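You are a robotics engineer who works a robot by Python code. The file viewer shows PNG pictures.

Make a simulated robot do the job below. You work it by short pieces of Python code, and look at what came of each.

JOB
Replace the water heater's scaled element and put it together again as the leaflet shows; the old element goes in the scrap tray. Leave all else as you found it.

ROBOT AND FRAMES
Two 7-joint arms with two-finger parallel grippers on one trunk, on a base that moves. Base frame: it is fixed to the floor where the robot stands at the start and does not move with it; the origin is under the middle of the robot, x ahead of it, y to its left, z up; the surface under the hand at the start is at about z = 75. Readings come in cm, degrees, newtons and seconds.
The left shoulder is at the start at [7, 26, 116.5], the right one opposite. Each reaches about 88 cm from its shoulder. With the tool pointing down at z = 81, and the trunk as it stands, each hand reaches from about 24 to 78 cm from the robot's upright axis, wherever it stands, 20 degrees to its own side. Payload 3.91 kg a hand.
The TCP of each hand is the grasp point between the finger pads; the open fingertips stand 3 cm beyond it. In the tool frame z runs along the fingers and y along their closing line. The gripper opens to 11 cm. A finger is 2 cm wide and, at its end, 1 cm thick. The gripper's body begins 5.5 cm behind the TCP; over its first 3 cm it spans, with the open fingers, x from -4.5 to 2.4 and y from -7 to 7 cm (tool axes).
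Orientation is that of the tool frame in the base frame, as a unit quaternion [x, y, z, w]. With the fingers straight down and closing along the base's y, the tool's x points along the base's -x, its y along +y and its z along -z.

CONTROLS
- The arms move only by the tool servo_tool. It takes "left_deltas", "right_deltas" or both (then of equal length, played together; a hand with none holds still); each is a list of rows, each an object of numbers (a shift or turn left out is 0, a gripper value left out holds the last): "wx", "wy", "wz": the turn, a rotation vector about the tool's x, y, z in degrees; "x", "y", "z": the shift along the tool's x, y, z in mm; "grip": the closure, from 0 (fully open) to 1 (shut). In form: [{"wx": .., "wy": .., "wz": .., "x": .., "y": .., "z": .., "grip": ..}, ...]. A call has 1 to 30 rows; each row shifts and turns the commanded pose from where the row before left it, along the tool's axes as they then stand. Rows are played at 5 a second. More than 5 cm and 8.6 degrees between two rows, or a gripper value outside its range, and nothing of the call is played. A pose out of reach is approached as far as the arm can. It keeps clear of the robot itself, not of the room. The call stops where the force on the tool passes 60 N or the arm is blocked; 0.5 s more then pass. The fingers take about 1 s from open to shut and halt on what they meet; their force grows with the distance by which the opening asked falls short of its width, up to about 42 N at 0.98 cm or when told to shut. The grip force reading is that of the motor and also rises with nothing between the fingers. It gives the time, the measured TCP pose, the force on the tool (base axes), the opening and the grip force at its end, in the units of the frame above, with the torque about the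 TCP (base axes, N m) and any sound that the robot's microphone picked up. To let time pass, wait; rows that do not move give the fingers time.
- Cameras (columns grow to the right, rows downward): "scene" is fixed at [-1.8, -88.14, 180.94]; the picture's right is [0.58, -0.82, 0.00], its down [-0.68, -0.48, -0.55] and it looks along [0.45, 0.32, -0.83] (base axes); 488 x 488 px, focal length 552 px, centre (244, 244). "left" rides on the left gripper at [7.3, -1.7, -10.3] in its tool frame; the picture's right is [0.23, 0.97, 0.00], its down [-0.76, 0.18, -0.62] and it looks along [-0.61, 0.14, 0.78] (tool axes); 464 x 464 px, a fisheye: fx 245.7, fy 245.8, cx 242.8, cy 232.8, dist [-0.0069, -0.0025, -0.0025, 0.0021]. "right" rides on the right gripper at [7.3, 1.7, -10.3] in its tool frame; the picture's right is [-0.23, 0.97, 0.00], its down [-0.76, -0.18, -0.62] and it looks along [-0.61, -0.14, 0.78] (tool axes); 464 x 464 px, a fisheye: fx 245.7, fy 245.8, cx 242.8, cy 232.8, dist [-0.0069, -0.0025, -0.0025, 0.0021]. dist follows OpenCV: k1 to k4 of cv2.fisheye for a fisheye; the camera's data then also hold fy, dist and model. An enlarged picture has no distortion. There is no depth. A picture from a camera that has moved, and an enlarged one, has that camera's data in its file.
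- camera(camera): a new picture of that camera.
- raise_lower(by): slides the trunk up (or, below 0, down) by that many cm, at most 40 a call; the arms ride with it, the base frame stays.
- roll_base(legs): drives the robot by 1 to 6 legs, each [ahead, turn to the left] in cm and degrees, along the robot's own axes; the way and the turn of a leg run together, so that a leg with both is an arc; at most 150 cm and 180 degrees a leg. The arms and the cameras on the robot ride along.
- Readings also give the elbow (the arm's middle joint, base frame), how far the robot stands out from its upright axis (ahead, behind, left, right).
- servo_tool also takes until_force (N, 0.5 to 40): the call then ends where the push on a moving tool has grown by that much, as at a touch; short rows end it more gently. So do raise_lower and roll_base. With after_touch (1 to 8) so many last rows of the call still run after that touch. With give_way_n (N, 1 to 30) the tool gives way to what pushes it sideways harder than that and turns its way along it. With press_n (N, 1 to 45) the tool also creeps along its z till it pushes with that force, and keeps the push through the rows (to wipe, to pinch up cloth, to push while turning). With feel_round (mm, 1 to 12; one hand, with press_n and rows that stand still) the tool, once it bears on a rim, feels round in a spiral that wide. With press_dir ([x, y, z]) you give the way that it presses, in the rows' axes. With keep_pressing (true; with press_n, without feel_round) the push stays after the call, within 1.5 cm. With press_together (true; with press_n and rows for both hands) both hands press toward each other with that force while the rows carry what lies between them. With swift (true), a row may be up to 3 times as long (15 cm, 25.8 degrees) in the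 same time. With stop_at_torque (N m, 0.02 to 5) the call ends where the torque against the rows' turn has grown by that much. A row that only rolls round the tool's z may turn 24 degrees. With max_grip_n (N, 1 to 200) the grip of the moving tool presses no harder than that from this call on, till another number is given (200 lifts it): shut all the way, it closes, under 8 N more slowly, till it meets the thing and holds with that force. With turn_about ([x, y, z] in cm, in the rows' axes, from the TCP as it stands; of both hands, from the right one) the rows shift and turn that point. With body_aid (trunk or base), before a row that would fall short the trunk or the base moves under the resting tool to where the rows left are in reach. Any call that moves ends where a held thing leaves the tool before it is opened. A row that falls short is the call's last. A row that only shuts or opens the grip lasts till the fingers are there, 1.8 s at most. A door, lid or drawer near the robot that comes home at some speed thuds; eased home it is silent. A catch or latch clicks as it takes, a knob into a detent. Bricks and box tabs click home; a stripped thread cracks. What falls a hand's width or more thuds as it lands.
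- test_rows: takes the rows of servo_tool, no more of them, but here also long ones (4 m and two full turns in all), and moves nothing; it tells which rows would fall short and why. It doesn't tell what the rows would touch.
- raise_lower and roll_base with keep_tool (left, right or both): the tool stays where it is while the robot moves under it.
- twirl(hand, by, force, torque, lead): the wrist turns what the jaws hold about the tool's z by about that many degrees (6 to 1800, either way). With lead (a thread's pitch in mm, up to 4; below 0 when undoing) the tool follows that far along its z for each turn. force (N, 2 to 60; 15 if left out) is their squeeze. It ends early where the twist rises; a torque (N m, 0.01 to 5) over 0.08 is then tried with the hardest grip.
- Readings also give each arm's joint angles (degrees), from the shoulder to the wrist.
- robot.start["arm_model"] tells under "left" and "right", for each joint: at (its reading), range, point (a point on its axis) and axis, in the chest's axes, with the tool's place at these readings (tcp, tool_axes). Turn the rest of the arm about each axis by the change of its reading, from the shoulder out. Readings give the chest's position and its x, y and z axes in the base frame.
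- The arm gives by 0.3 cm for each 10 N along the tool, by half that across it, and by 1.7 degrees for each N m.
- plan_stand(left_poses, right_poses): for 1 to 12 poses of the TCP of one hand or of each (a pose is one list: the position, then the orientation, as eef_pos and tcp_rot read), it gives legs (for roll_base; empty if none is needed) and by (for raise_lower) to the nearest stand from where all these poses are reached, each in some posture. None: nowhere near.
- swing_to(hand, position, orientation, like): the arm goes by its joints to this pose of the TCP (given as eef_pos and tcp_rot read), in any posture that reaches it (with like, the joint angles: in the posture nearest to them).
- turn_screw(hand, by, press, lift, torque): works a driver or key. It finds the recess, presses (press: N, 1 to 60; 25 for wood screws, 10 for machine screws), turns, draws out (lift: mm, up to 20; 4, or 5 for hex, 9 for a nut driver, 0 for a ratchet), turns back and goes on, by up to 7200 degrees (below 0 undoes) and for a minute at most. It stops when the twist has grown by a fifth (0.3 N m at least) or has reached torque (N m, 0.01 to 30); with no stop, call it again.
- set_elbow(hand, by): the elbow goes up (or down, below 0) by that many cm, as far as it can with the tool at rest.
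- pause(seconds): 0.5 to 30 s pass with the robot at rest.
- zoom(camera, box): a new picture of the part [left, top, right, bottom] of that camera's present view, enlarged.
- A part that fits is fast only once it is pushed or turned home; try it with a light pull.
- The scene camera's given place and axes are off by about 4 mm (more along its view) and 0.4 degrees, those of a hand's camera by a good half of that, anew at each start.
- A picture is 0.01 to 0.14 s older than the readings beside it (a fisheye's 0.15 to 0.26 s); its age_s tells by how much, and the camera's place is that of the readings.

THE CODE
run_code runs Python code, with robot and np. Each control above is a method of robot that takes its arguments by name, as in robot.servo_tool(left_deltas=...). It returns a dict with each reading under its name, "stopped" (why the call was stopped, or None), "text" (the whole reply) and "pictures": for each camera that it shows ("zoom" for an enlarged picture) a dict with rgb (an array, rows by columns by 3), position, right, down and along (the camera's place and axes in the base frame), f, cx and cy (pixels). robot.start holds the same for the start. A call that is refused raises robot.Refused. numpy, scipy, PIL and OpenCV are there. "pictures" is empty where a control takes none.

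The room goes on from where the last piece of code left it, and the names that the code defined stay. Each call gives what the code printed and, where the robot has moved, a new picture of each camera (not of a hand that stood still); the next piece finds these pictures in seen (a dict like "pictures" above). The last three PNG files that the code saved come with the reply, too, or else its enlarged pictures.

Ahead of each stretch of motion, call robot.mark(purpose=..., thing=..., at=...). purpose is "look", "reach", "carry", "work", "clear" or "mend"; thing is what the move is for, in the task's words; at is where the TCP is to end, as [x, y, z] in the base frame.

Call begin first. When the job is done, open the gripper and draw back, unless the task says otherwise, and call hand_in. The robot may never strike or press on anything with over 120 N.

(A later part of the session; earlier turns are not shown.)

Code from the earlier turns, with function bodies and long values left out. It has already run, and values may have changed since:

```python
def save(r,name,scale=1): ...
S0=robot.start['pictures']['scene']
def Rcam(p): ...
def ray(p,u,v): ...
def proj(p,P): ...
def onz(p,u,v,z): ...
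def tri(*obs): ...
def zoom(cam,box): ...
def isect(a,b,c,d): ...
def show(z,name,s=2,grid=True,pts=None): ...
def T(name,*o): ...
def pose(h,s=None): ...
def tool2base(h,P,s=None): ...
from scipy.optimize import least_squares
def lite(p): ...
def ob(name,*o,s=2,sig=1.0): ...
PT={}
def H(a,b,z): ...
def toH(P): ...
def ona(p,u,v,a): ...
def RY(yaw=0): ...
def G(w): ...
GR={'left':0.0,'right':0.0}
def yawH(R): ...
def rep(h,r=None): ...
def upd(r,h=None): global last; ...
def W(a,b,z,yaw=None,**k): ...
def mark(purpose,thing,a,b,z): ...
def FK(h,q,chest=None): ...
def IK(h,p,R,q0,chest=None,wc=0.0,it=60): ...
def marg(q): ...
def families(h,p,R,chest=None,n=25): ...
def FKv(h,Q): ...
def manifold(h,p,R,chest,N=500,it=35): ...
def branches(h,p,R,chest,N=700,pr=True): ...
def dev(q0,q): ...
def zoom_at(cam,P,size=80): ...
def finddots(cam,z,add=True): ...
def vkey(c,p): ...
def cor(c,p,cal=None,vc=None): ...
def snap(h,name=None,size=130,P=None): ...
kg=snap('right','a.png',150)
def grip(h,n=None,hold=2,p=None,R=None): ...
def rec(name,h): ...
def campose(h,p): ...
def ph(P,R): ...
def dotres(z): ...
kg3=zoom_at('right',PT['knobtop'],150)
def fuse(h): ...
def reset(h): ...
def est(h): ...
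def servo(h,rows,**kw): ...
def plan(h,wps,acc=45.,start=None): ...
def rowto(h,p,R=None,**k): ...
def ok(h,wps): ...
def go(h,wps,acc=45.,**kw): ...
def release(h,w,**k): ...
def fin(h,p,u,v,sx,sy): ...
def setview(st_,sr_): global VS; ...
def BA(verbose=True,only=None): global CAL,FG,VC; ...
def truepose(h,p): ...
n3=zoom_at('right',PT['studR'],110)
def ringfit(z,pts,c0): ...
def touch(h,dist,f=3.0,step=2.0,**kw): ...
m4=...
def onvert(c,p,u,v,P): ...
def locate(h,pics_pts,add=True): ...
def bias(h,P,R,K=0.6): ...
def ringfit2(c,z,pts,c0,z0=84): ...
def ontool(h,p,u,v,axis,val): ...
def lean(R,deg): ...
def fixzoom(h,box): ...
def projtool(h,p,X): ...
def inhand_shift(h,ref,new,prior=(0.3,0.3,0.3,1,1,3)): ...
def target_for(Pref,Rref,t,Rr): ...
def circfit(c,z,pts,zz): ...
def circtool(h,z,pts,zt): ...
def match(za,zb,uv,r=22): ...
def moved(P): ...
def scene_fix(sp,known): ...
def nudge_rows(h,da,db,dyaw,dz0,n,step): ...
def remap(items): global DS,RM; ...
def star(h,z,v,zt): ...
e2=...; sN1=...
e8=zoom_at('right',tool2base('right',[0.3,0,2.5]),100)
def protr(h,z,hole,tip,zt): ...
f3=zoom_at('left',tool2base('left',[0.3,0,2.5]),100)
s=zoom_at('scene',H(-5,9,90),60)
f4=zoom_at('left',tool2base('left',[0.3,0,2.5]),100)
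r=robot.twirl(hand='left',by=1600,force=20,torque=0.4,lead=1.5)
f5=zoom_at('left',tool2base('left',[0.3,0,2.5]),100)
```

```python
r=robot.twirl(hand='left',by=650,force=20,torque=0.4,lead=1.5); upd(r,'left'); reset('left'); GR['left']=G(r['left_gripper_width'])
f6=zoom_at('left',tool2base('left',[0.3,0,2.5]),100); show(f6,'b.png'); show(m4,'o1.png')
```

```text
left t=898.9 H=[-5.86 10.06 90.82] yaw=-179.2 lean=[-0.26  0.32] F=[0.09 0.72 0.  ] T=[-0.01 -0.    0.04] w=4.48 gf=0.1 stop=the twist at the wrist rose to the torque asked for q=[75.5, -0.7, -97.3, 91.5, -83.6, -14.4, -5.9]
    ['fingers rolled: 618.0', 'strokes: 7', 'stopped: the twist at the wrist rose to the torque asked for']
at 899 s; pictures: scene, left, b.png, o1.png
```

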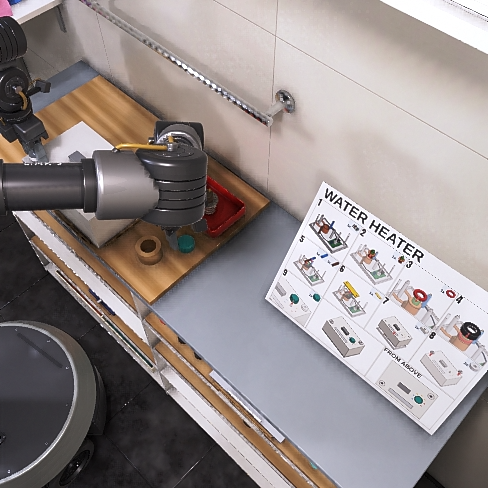

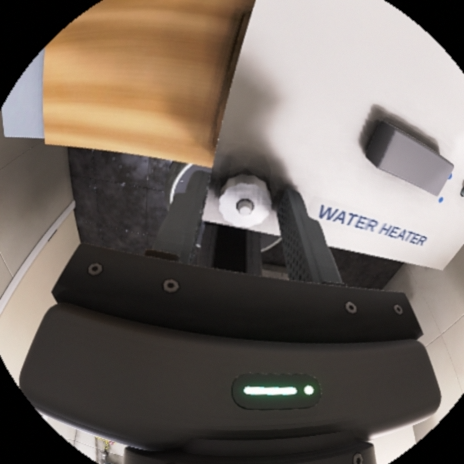

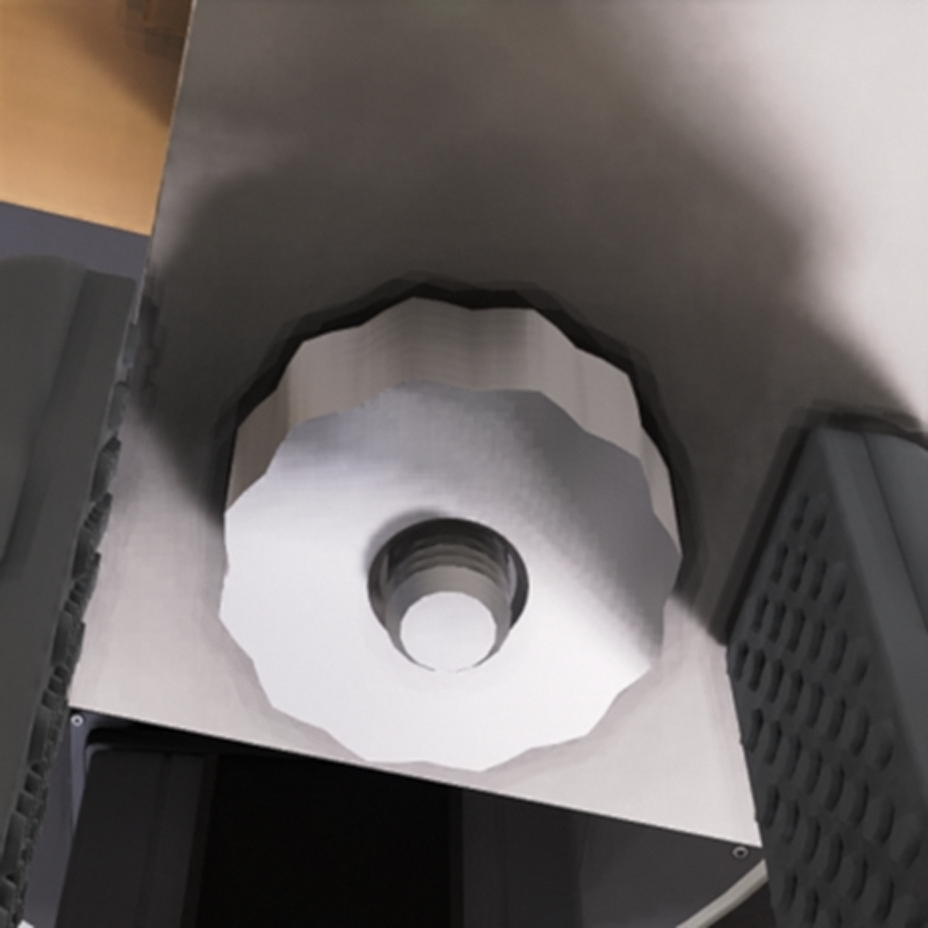

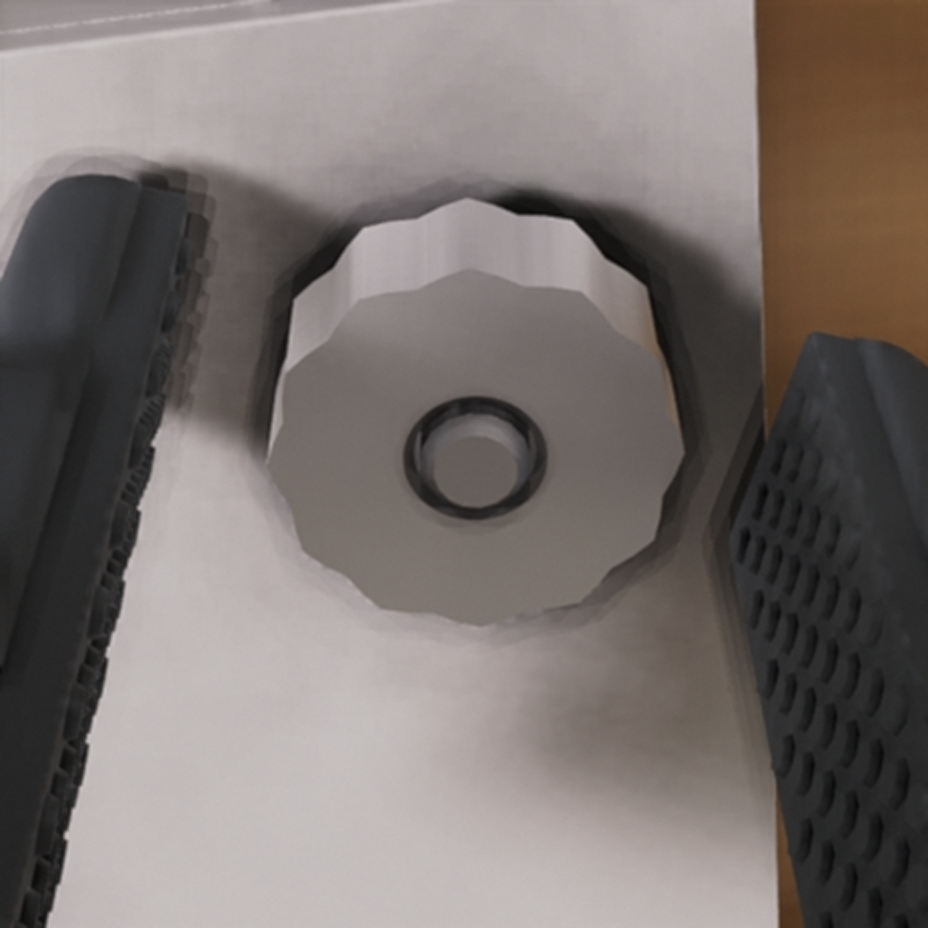

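```python
def protr2(h,z,verts,tip,zt=1.9):
    c,e=circtool(h,z,verts,zt); zs=np.arange(0.5,2.5,0.005); d=[np.linalg.norm(circtool(h,z,tip,q)[0][:2]-c[:2]) for q in zs[::2]]; i=int(np.argmin(d)); return round(zt-zs[::2][i],3),c.round(3),round(e,3),round(d[i],3)
print('left now',protr2('left',f6,[(409,380),(539,391),(640,459),(683,563),(650,669),(486,769),(368,763),(220,616),(225,511),(293,425)],[(400,631),(447,591),(496,631),(447,672)],1.8))
print('left before',protr2('left',f5,[(451,350),(574,376),(690,551),(659,644),(351,724),(268,662),(227,567),(248,466),(329,385)],[(411,595),(458,556),(506,595),(458,634)],1.8))
print('right now',protr2('right',e8,[(397,371),(521,379),(622,438),(672,533),(658,633),(494,749),(385,745),(286,694),(230,608),(229,514),(287,422)],[(401,615),(446,577),(492,615),(446,654)],1.9))
print('right first',protr2('right',n3,[(479,254),(585,282),(657,353),(673,444),(645,527),(307,527),(274,439),(298,345),(372,276)],[(433,474),(474,439),(515,474),(474,509)],1.9))
for n in ('z0','z1','z2','S0','y0','sA','sC','Sc','sL','s3','s4','lA','L0','Lc','g1','g2','c0','c3'):
    p=globals()[n]; print(n,toH(p['position']),round(p['f']),p['rgb'].shape)
```

```text
left now (np.float64(0.52), array([-0.12,  0.  ,  1.52]), np.float64(0.012), np.float64(0.003))
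left before (np.float64(0.41), array([0.08, 0.02, 1.49]), np.float64(0.005), np.float64(0.004))
right now (np.float64(0.52), array([-0.07, -0.06,  1.53]), np.float64(0.013), np.float64(0.003))
right first (np.float64(0.47), array([0.14, 0.08, 1.49]), np.float64(0.028), np.float64(0.002))
z0 [-36.12 -83.63 180.94] 1017 (488, 488, 3)
z1 [-36.12 -83.63 180.94] 1585 (488, 488, 3)
z2 [ -7.63 -17.36 131.13] 326 (464, 464, 3)
S0 [-36.12 -83.63 180.94] 552 (488, 488, 3)
y0 [ -1.   -28.23  88.3 ] 420 (464, 464, 3)
sA [-36.12 -83.63 180.94] 3326 (488, 488, 3)
sC [-36.12 -83.63 180.94] 3326 (488, 488, 3)
Sc [-35.39 -83.44 180.65] 552 (488, 488, 3)
sL [-36.12 -83.63 180.94] 3326 (488, 488, 3)
s3 [-36.12 -83.63 180.94] 3326 (488, 488, 3)
s4 [-36.12 -83.63 180.94] 3326 (488, 488, 3)
lA [  2.28  25.26 123.25] 231 (464, 464, 3)
L0 [  2.28  25.26 123.25] 246 (464, 464, 3)
Lc [  2.44  25.07 122.78] 246 (464, 464, 3)
g1 [  2.28  25.26 123.25] 1091 (464, 464, 3)
g2 [  2.28  25.26 123.25] 1163 (464, 464, 3)
c0 [ -1.9    7.5  101.46] 477 (464, 464, 3)
c3 [ -1.88   7.47 101.46] 321 (464, 464, 3)
at 899 s; pictures: none, as the robot has not moved
```

```python
p0=toH(est('left')[0])
mark('clear','left thumb nut',-5,27,101)
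r=go('left',[W(p0[0],p0[1],93.2,-179.2,v=8,r=0.7),W(p0[0],p0[1]+1.5,97,-172,v=14,r=2),W(-5,27,101,-120,v=16)],acc=28)
rep('right'); reset('right')
kA=snap('right','k.png',150)
for n in ('k1','k2','k3','k4','kg','kg2','kg3'):
    p=globals()[n]; print(n,toH(p['position']),round(p['f']))
show(kg,'o1.png'); show(kg3,'o2.png')
```

```text
left t=902.3 H=[ -5.16  27.03 100.94] yaw=-119.8 lean=[0.03 0.16] F=[-0.18  0.48 -0.1 ] T=[0.01 0.06 0.01] w=4.48 gf=0.1 stop=None q=[99.8, 22.2, -113.7, 113.3, -68.3, 0.6, 50.4]
    ["left joints allow a turn about the tool's z of: [230.0, -120.0]"]
    est [ -5.09  27.02 100.97] yaw -119.90 lean [0.02 0.09]
right t=902.3 H=[  5.48 -25.96  82.96] yaw=89.9 lean=[-0.31 -0.19] F=[ 0.11 -0.08  0.8 ] T=[-0.    0.03 -0.01] w=5.48 gf=0.1 stop=None q=[73.3, 45.6, -109.5, 87.4, -58.4, -10.2, 50.2]
    ["left joints allow a turn about the tool's z of: [230.0, -120.0]"]
k1 [ -1.73 -14.35 109.06] 1186
k2 [ -1.73 -14.35 109.06] 1054
k3 [ -1.73 -14.35 109.06] 697
k4 [-36.12 -83.63 180.94] 3326
kg [ -1.65 -14.31 101.4 ] 685
kg2 [ -1.68 -14.14 101.21] 684
kg3 [ -1.76 -14.13 105.17] 662
at 902 s; pictures: scene, left, k.png, o1.png, o2.png
```

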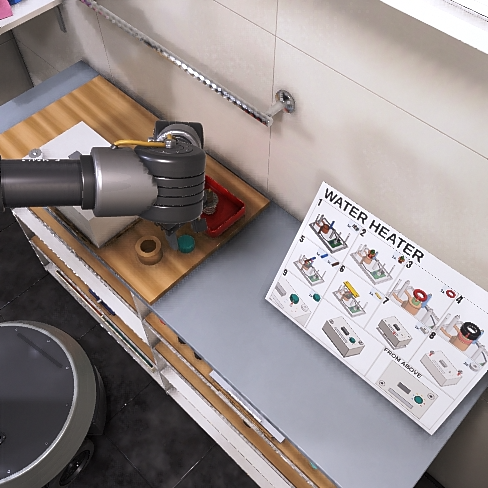

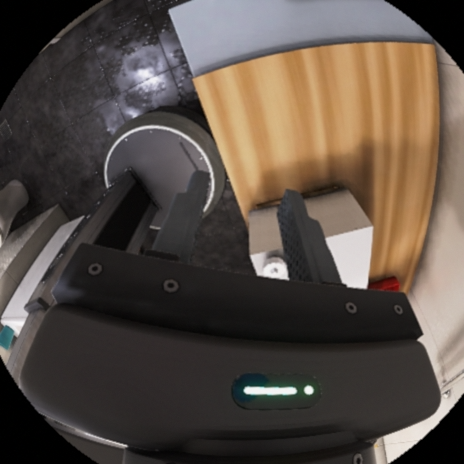

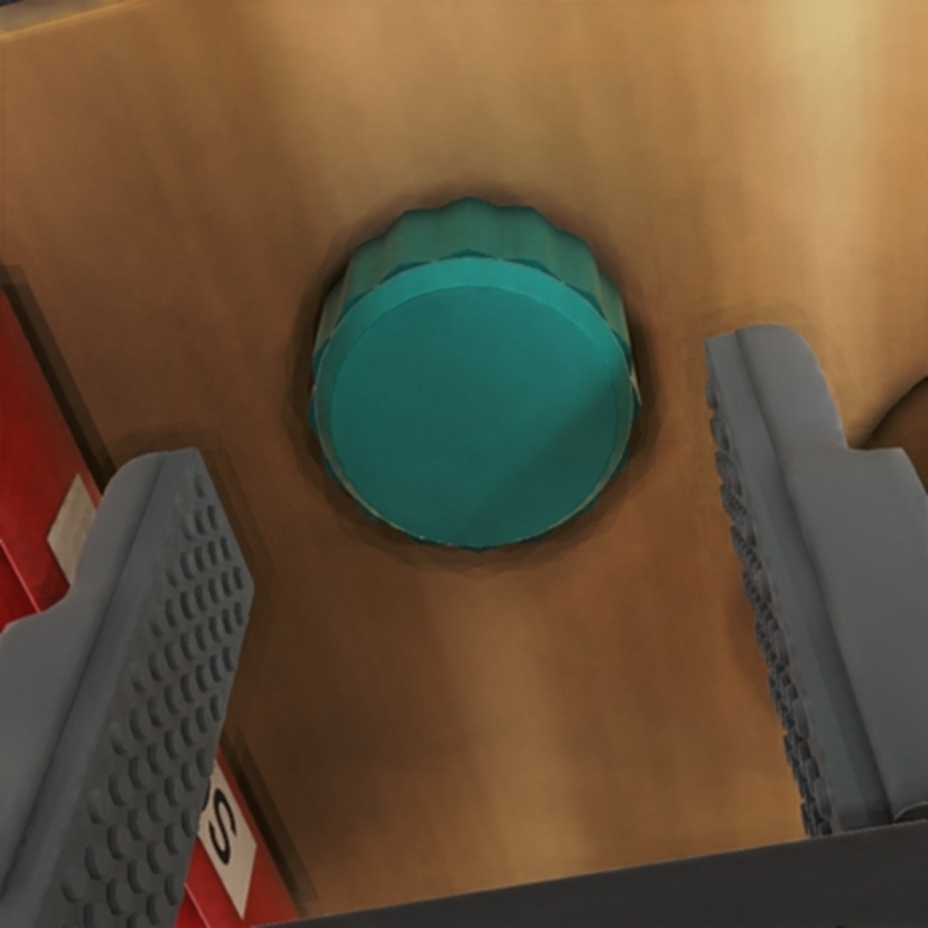

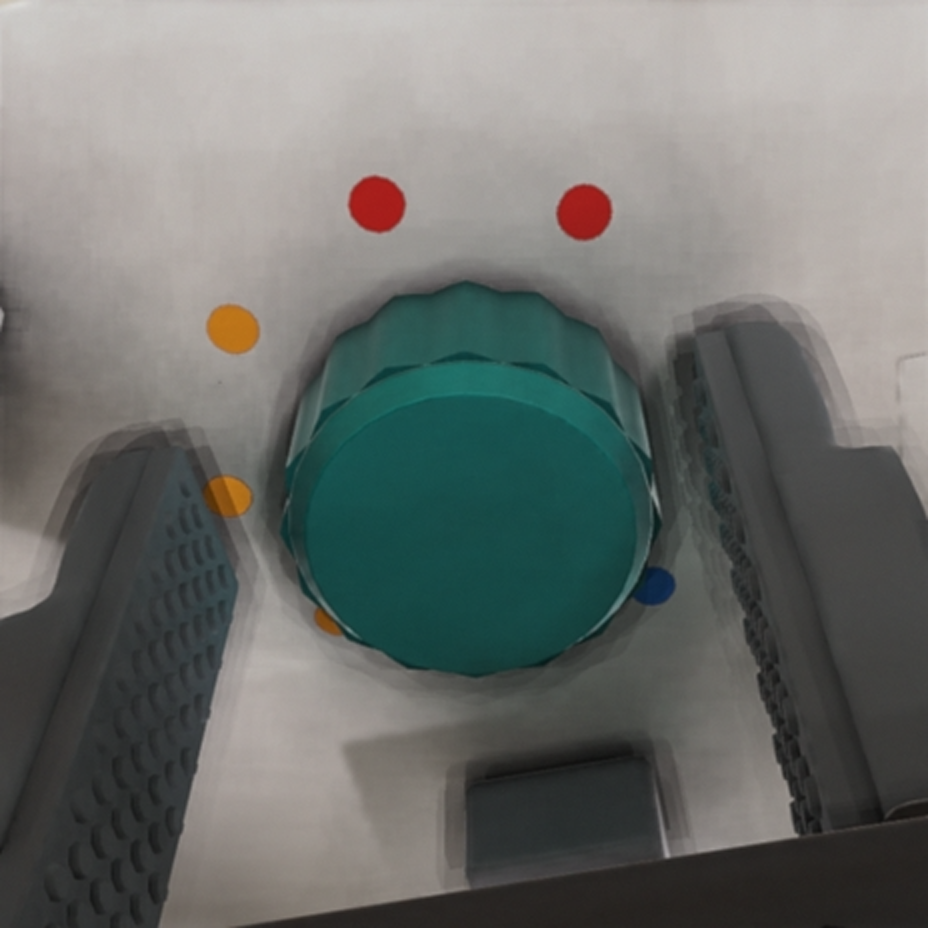

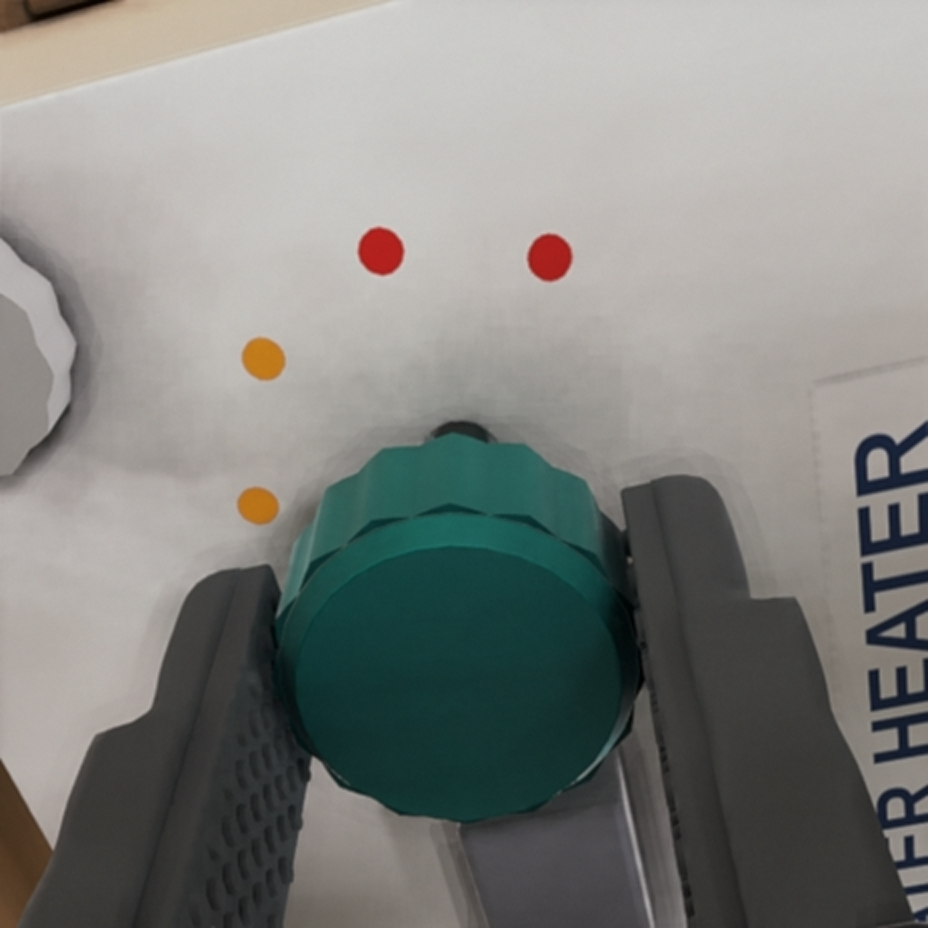

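```python
t3=[(295,680),(340,585),(455,546),(570,585),(621,680),(575,778),(462,820),(345,780)]
for zt in (1.0,1.1,1.2): print('kg3',zt,circtool('right',kg3,t3,zt))
tA=[(330,418),(372,324),(474,286),(578,325),(620,418),(578,508),(476,546),(372,508)]
for zt in (3.9,4.0,4.1,4.2): print('kA',zt,circtool('right',kA,tA,zt))
print('dots kg3',[ontool('right',kg3,u,v,2,7.0)[:2].round(2).tolist() for u,v in [(381,251),(550,257),(263,358),(258,506)]])
```

```text
kg3 1.0 (array([0.07, 0.01, 1.69]), np.float64(0.014843704598596297))
kg3 1.1 (array([ 0.01, -0.01,  1.71]), np.float64(0.014973711911982157))
kg3 1.2 (array([-0.06, -0.03,  1.72]), np.float64(0.015103719163290341))
kA 3.9 (array([0.08, 0.13, 1.69]), np.float64(0.008977013413354218))
kA 4.0 (array([0.03, 0.11, 1.7 ]), np.float64(0.009039712443078995))
kA 4.1 (array([-0.02,  0.1 ,  1.71]), np.float64(0.009102411485136352))
kA 4.2 (array([-0.07,  0.09,  1.73]), np.float64(0.009165110471872628))
dots kg3 [[2.91, -0.42], [2.36, 1.65], [1.94, -2.33], [-0.08, -3.1]]
at 902 s; pictures: none, as the robot has not moved
```

```python
mark('reach','knob',5.4,-25.96,80.1)
r=servo('right',[{'x':0.0,'y':1.0,'z':6},{'z':6},{'z':6},{'z':5},{'z':3},{'z':2.5}],until_force=3)
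if r['stopped']: raise RuntimeError('touch')
r=grip('right',200)
ps=toH(PT['shaft'])+[0.1,0.08,0]
if 3.6<r['right_gripper_width']<4.1:
    mark('carry','knob',ps[0],ps[1],93.4)
    p0=toH(est('right')[0])
    r=go('right',[W(p0[0],p0[1],86,90,v=12,r=1.5),W(4.8,-24,96.3,90,v=16,r=3),W(ps[0],ps[1],96.3,90,v=14,r=1.5),W(ps[0],ps[1],93.4,90,v=5)],acc=26)
    h1=zoom_at('right',tool2base('right',[0.8,0,3.8]),150); show(cor('right',h1),'b.png',pts=[PT[k] for k in ('or1','or2','or3','red1','red2','shaft','studR')])
    sN3=zoom_at('scene',H(0,-7,90),60); show(cor('scene',sN3),'s.png',pts=[PT[k] for k in ('or1','or2','or3','red1','red2','blue1','blue2','shaft','studR','cFR')])
```

```text
right t=904.3 H=[  5.53 -26.03  80.16] yaw=89.9 lean=[-0.31 -0.19] F=[0.08 0.11 0.7 ] T=[-0.01  0.01  0.  ] w=5.48 gf=0.0 stop=None q=[70.0, 44.1, -109.7, 83.4, -55.3, -10.5, 47.9]
    ["right joints allow a turn about the tool's z of: [130.0, -230.0]"]
    est [  5.45 -26.    80.14] yaw 89.86 lean [-0.31 -0.19]
right t=905.3 H=[  5.57 -26.05  80.15] yaw=89.9 lean=[-0.31 -0.19] F=[0.1  0.02 0.2 ] T=[-0.01 -0.02  0.03] w=3.87 gf=41.7 stop=None q=[70.0, 44.0, -109.7, 83.3, -55.3, -10.4, 47.8]
    ["right joints allow a turn about the tool's z of: [130.0, -230.0]"]
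    est [  5.5  -26.02  80.14] yaw 89.86 lean [-0.31 -0.19]
right t=909.2 H=[-0.26 -6.93 93.15] yaw=90.0 lean=[-0.15 -0.17] F=[-0.47  1.04 -0.6 ] T=[-0.01 -0.    0.  ] w=3.87 gf=41.8 stop=None q=[86.8, 25.2, -110.8, 108.5, -69.9, -9.6, 91.3]
    ["right joints allow a turn about the tool's z of: [80.0, -270.0]"]
    est [-0.19 -6.98 93.31] yaw 90.01 lean [-0.05 -0.06]
at 909 s; pictures: scene, right, b.png, s.png
```

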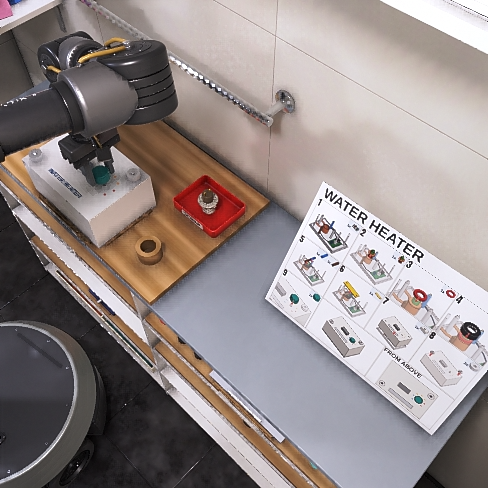

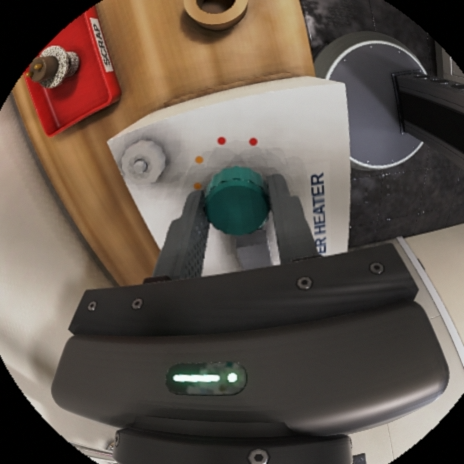

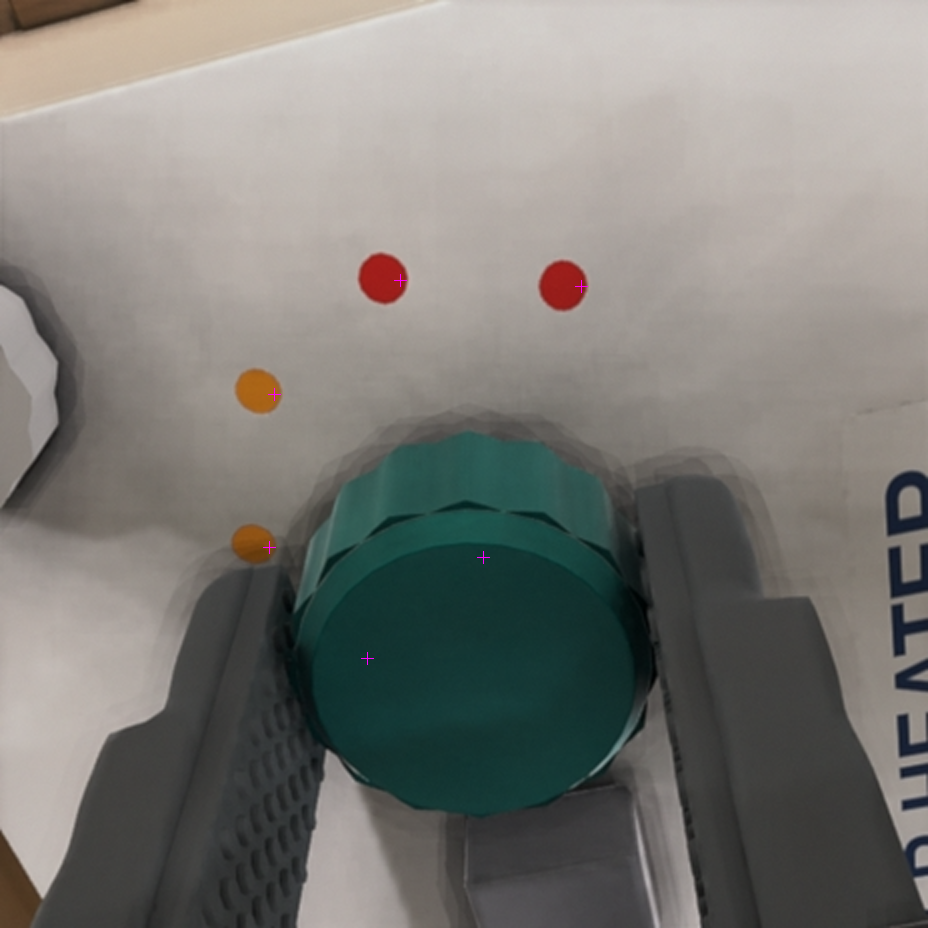

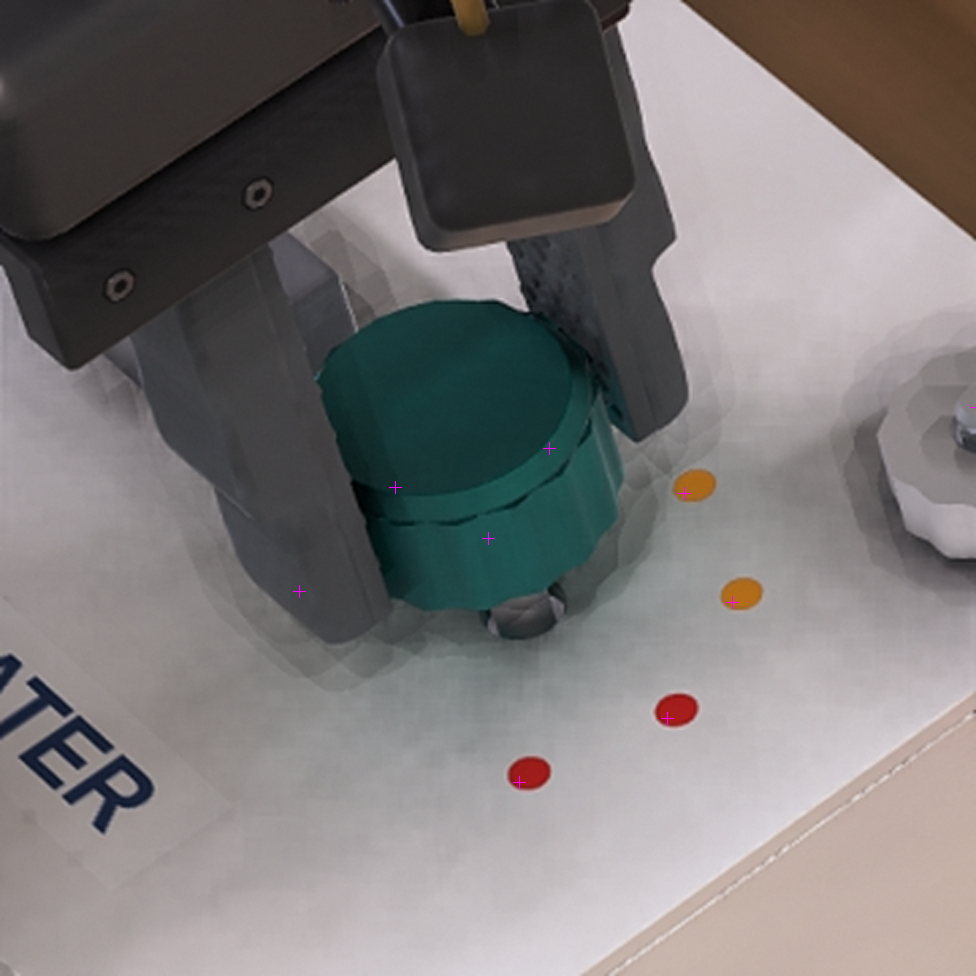

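```python
P,R=locate('right',[(h1,'red1',383,278),(h1,'red2',563,285),(h1,'or3',259,391),(h1,'or2',254,544)])
sh1=onz(cor('right',e2),196/2,522/2,89.27)
q1=scene_fix(sN1,[('blue2',71,560),('or1',224,522),('or2',358,568),('or3',405,677),('red1',340,793),('red2',192,856)]); sh2=onz(q1,160/2,613/2,89.27)
print('shaft',toH(sh1),toH(sh2),toH(PT['shaft']))
tB=[(313,675),(357,582),(472,542),(586,582),(635,675),(590,772),(478,812),(362,774)]
for zt in (1.1,1.2,1.3):
    c,e=circtool('right',h1,tB,zt); print(zt,c,e,toH(P+R.apply([c[0],c[1],3.2])))
q=scene_fix(sN3,[('or2',695,485),('or3',742,593),('red1',677,710),('red2',529,773)])
top=[(330,352),(380,315),(450,301),(530,318),(572,375),(545,445),(480,484),(410,492),(355,478)]
for zt in (92.0,92.1,92.2):
    X=np.array([toH(onz(q,u/2,v/2,zt))[:2] for u,v in top]); s_=least_squares(lambda x:np.linalg.norm(X-x[:2],axis=1)-x[2],[0,-7,1.7]); print(zt,s_.x.round(2),np.abs(s_.fun).max().round(3))
```

```text
true [-0.34 -6.92 93.19] yaw 89.86 lean [-0.17 -0.24] res [-0.  -0.1  0.4 -0.5 -0.3  0.3  0.3  0.4] | est [-0.19 -6.98 93.31] yaw 90.01 lean [-0.05 -0.06]
scene nudge [ 2.98 -5.14] [array([ 0.9, -0.4]), array([ 0.4, -0.2]), array([0.1, 0.1]), array([-0.5,  0.5]), array([-0.4,  0.2]), array([-0.5, -0.2])]
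shaft [-0.29 -7.03 89.27] [-0.27 -7.05 89.27] [-0.26 -7.08 89.27]
1.1 [0.07 0.03 1.68] 0.0085735617814231 [-0.38 -7.   89.99]
1.2 [0.   0.01 1.69] 0.008648000479873241 [-0.36 -6.94 89.99]
1.3 [-0.06 -0.01  1.71] 0.008722439220694378 [-0.35 -6.87 89.99]
scene nudge [ 5.24 -4.32] [array([0.4, 0.1]), array([-0.1, -0. ]), array([-0.1,  0.1]), array([-0.2, -0.2])]
92.0 [-0.4  -6.97  1.69] 0.044
92.1 [-0.44 -7.06  1.69] 0.044
92.2 [-0.48 -7.15  1.69] 0.044
at 909 s; pictures: none, as the robot has not moved
```

```python
mark('work','knob',-0.15,-7.03,90.9)
r=servo('right',nudge_rows('right',0.09,-0.08,0.0,0.25,18,1.4),until_force=8)
h2=zoom_at('right',tool2base('right',[0.8,0,2.5]),150); show(h2,'b.png')
s=zoom_at('scene',H(0,-7,90),60); show(cor('scene',s),'s.png',pts=[PT[k] for k in ('or2','or3','red1','red2','knobtop','studR','cFR')])
```

```text
right t=913.7 H=[-0.04 -7.12 90.85] yaw=90.0 lean=[-0.22 -0.26] F=[-1.75 -1.7   0.6 ] T=[-0.08  0.04 -0.01] w=3.87 gf=42.0 stop=stopped in row 19 (right hand): the force on the tool changed by as much as was asked; the commanded pose now lies on the row's line, as far along as the tool got q=[84.2, 24.9, -111.5, 105.7, -68.5, -11.2, 88.8]
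    ["right joints allow a turn about the tool's z of: [80.0, -270.0]", 'heard: snap', "stopped in row 19 (right hand): the force on the tool changed by as much as was asked; the commanded pose now lies on the row's line, as far along as the tool got"]
    est [-0.04 -7.12 90.85] yaw 90.02 lean [-0.22 -0.26]
at 914 s; pictures: scene, right, b.png, s.png
```

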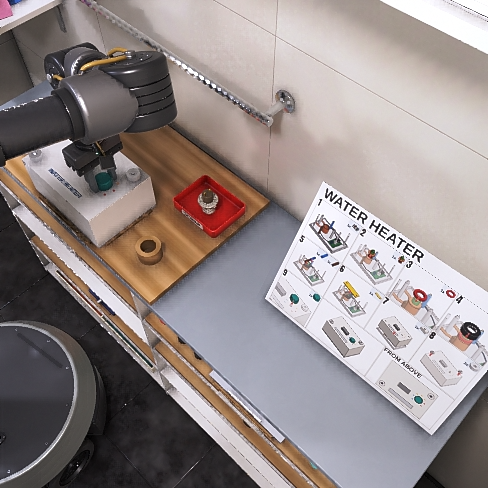

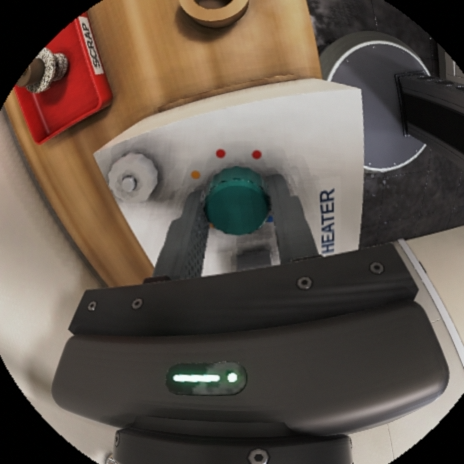

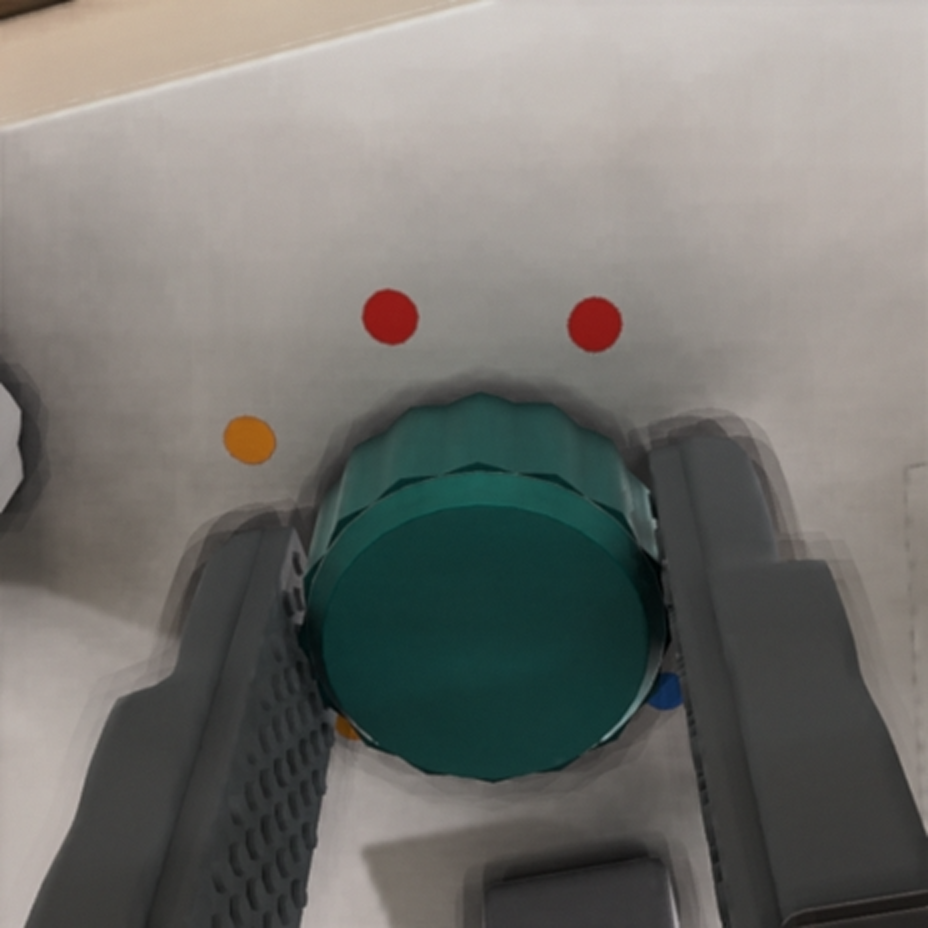

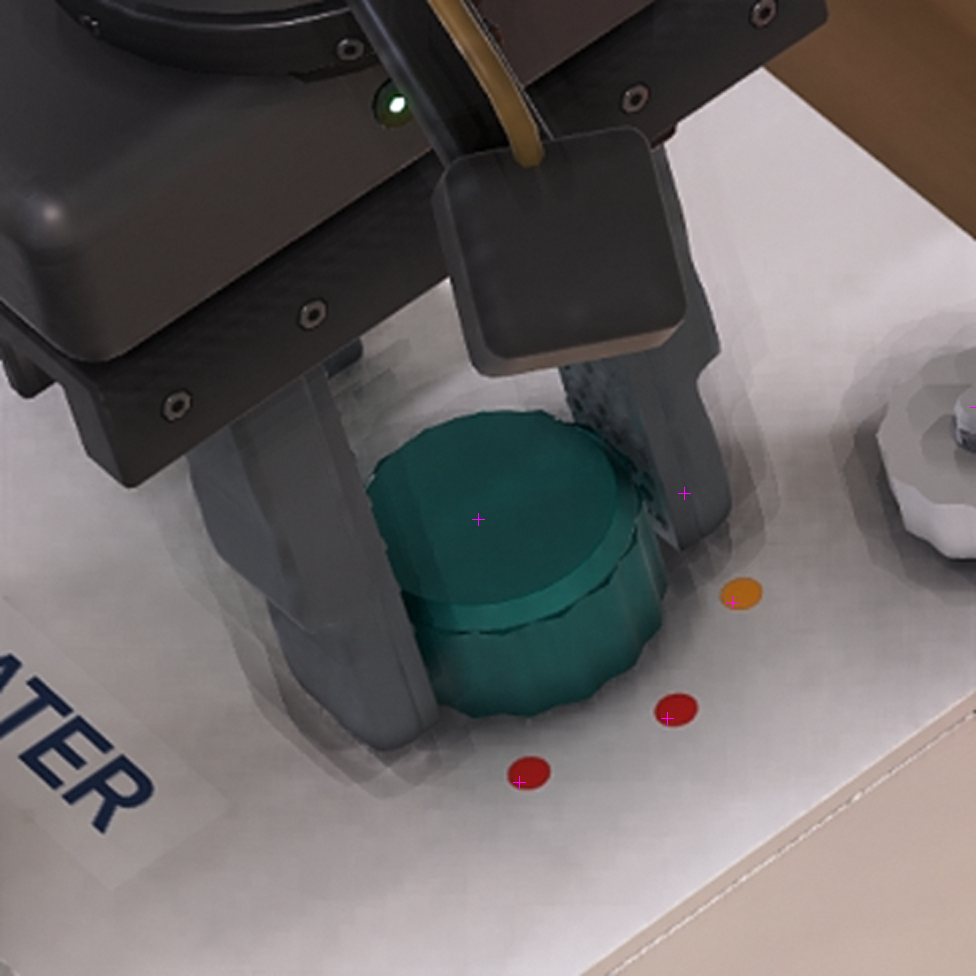

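```python
mark('work','knob',-0.04,-7.12,90.9)
r=servo('right',[{'z':-0.55},{},{},{}])
if 'pop' not in r['text']:
    mark('clear','knob',-0.04,-7.12,90.85)
    r=servo('right',[{'z':0.6},{'grip':G(5.4)}])
h3=zoom_at('right',tool2base('right',[0.8,0,2.5]),150); show(h3,'b.png')
s=zoom_at('scene',H(0,-7,90),60); show(cor('scene',s),'s.png',pts=[PT[k] for k in ('or2','or3','red1','red2','knobtop','studR','cFR')])
```

```text
right t=914.5 H=[-0.04 -7.12 90.85] yaw=90.0 lean=[-0.22 -0.26] F=[-1.7  -0.78  0.9 ] T=[0.01 0.04 0.01] w=3.87 gf=42.2 stop=None q=[84.2, 24.9, -111.5, 105.7, -68.5, -11.2, 88.8]
    ["right joints allow a turn about the tool's z of: [80.0, -270.0]"]
    est [-0.04 -7.12 90.88] yaw 90.02 lean [-0.22 -0.26]
right t=915.2 H=[-0.1  -7.   91.05] yaw=89.9 lean=[0.16 0.01] F=[0.1  0.02 0.3 ] T=[-0.01 -0.    0.  ] w=5.38 gf=0.0 stop=None q=[84.1, 25.0, -111.4, 106.0, -68.2, -11.7, 89.0]
    ["right joints allow a turn about the tool's z of: [80.0, -270.0]"]
    est [-0.06 -7.07 90.91] yaw 89.95 lean [-0.07 -0.15]
at 915 s; pictures: scene, right, b.png, s.png
```

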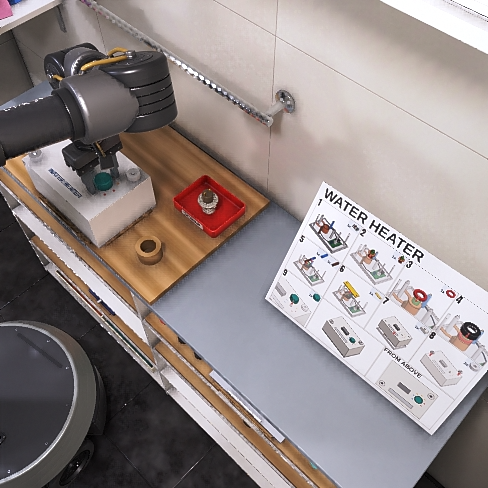

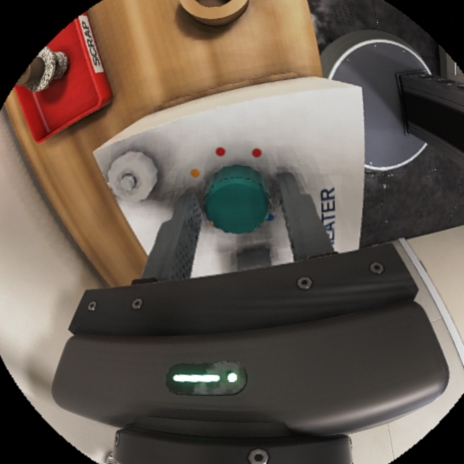

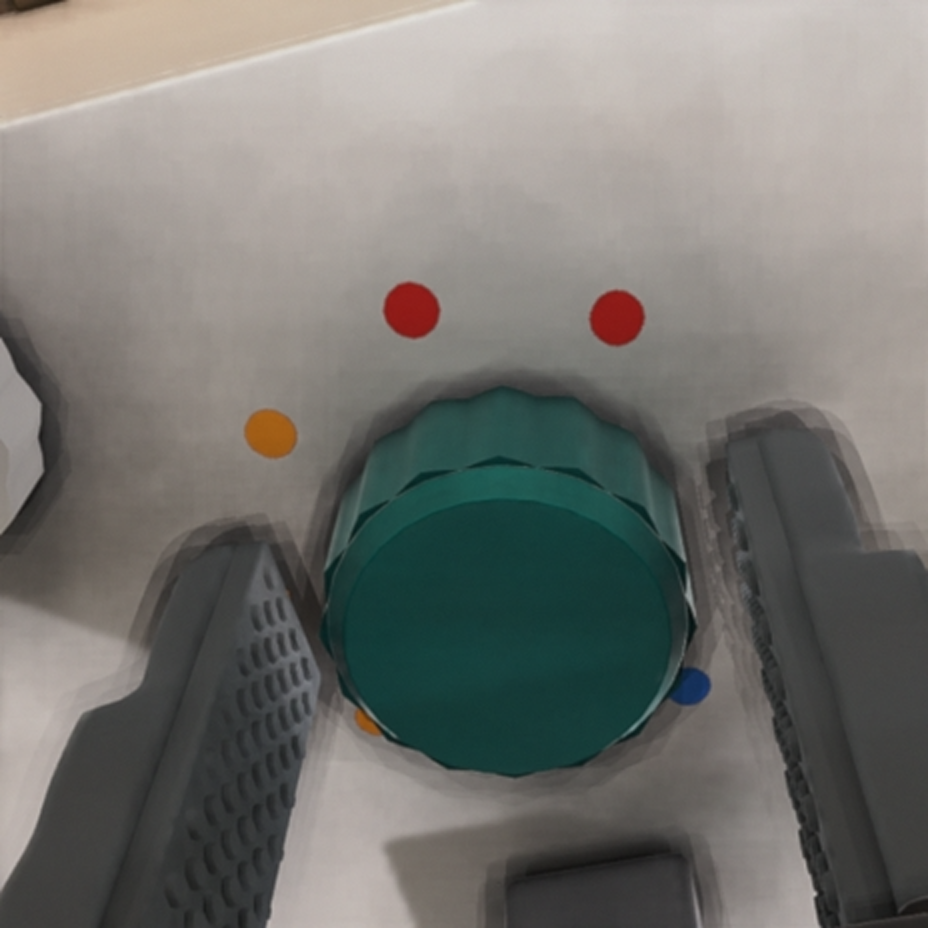

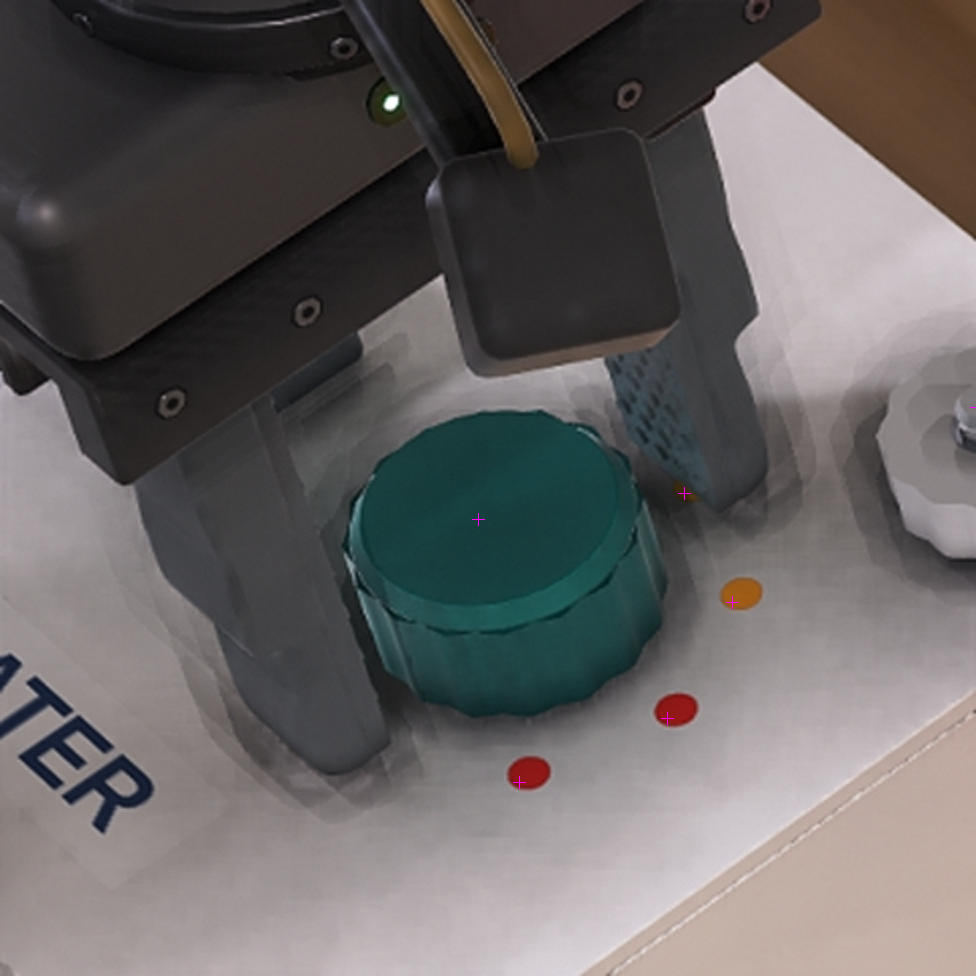

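```python
p0=toH(est('right')[0])
mark('clear','knob',-2,-16,110)
r=go('right',[W(p0[0],p0[1],94,90,v=8,r=1),W(p0[0],p0[1]-1,99,90,v=14,r=3),W(-2,-16,110,90,w=8,v=16)],acc=28)
zF=zoom_at('right',H(0,-4,86),260); show(zF,'a.png')
s=zoom_at('scene',H(2,-8,84),260); show(s,'s.png')
show(S0,'o.png')
```

```text
right t=917.8 H=[ -2.06 -15.98 109.98] yaw=90.1 lean=[0.4  0.11] F=[ 0.06 -0.39 -0.2 ] T=[-0.02  0.01 -0.03] w=7.92 gf=0.0 stop=None q=[116.3, 40.0, -116.5, 129.1, -70.5, 9.4, 95.3]
    ["right joints allow a turn about the tool's z of: [70.0, -260.0]"]
    est [ -2.02 -15.99 109.99] yaw 90.03 lean [0.14 0.04]
at 918 s; pictures: scene, right, a.png, s.png, o.png
```

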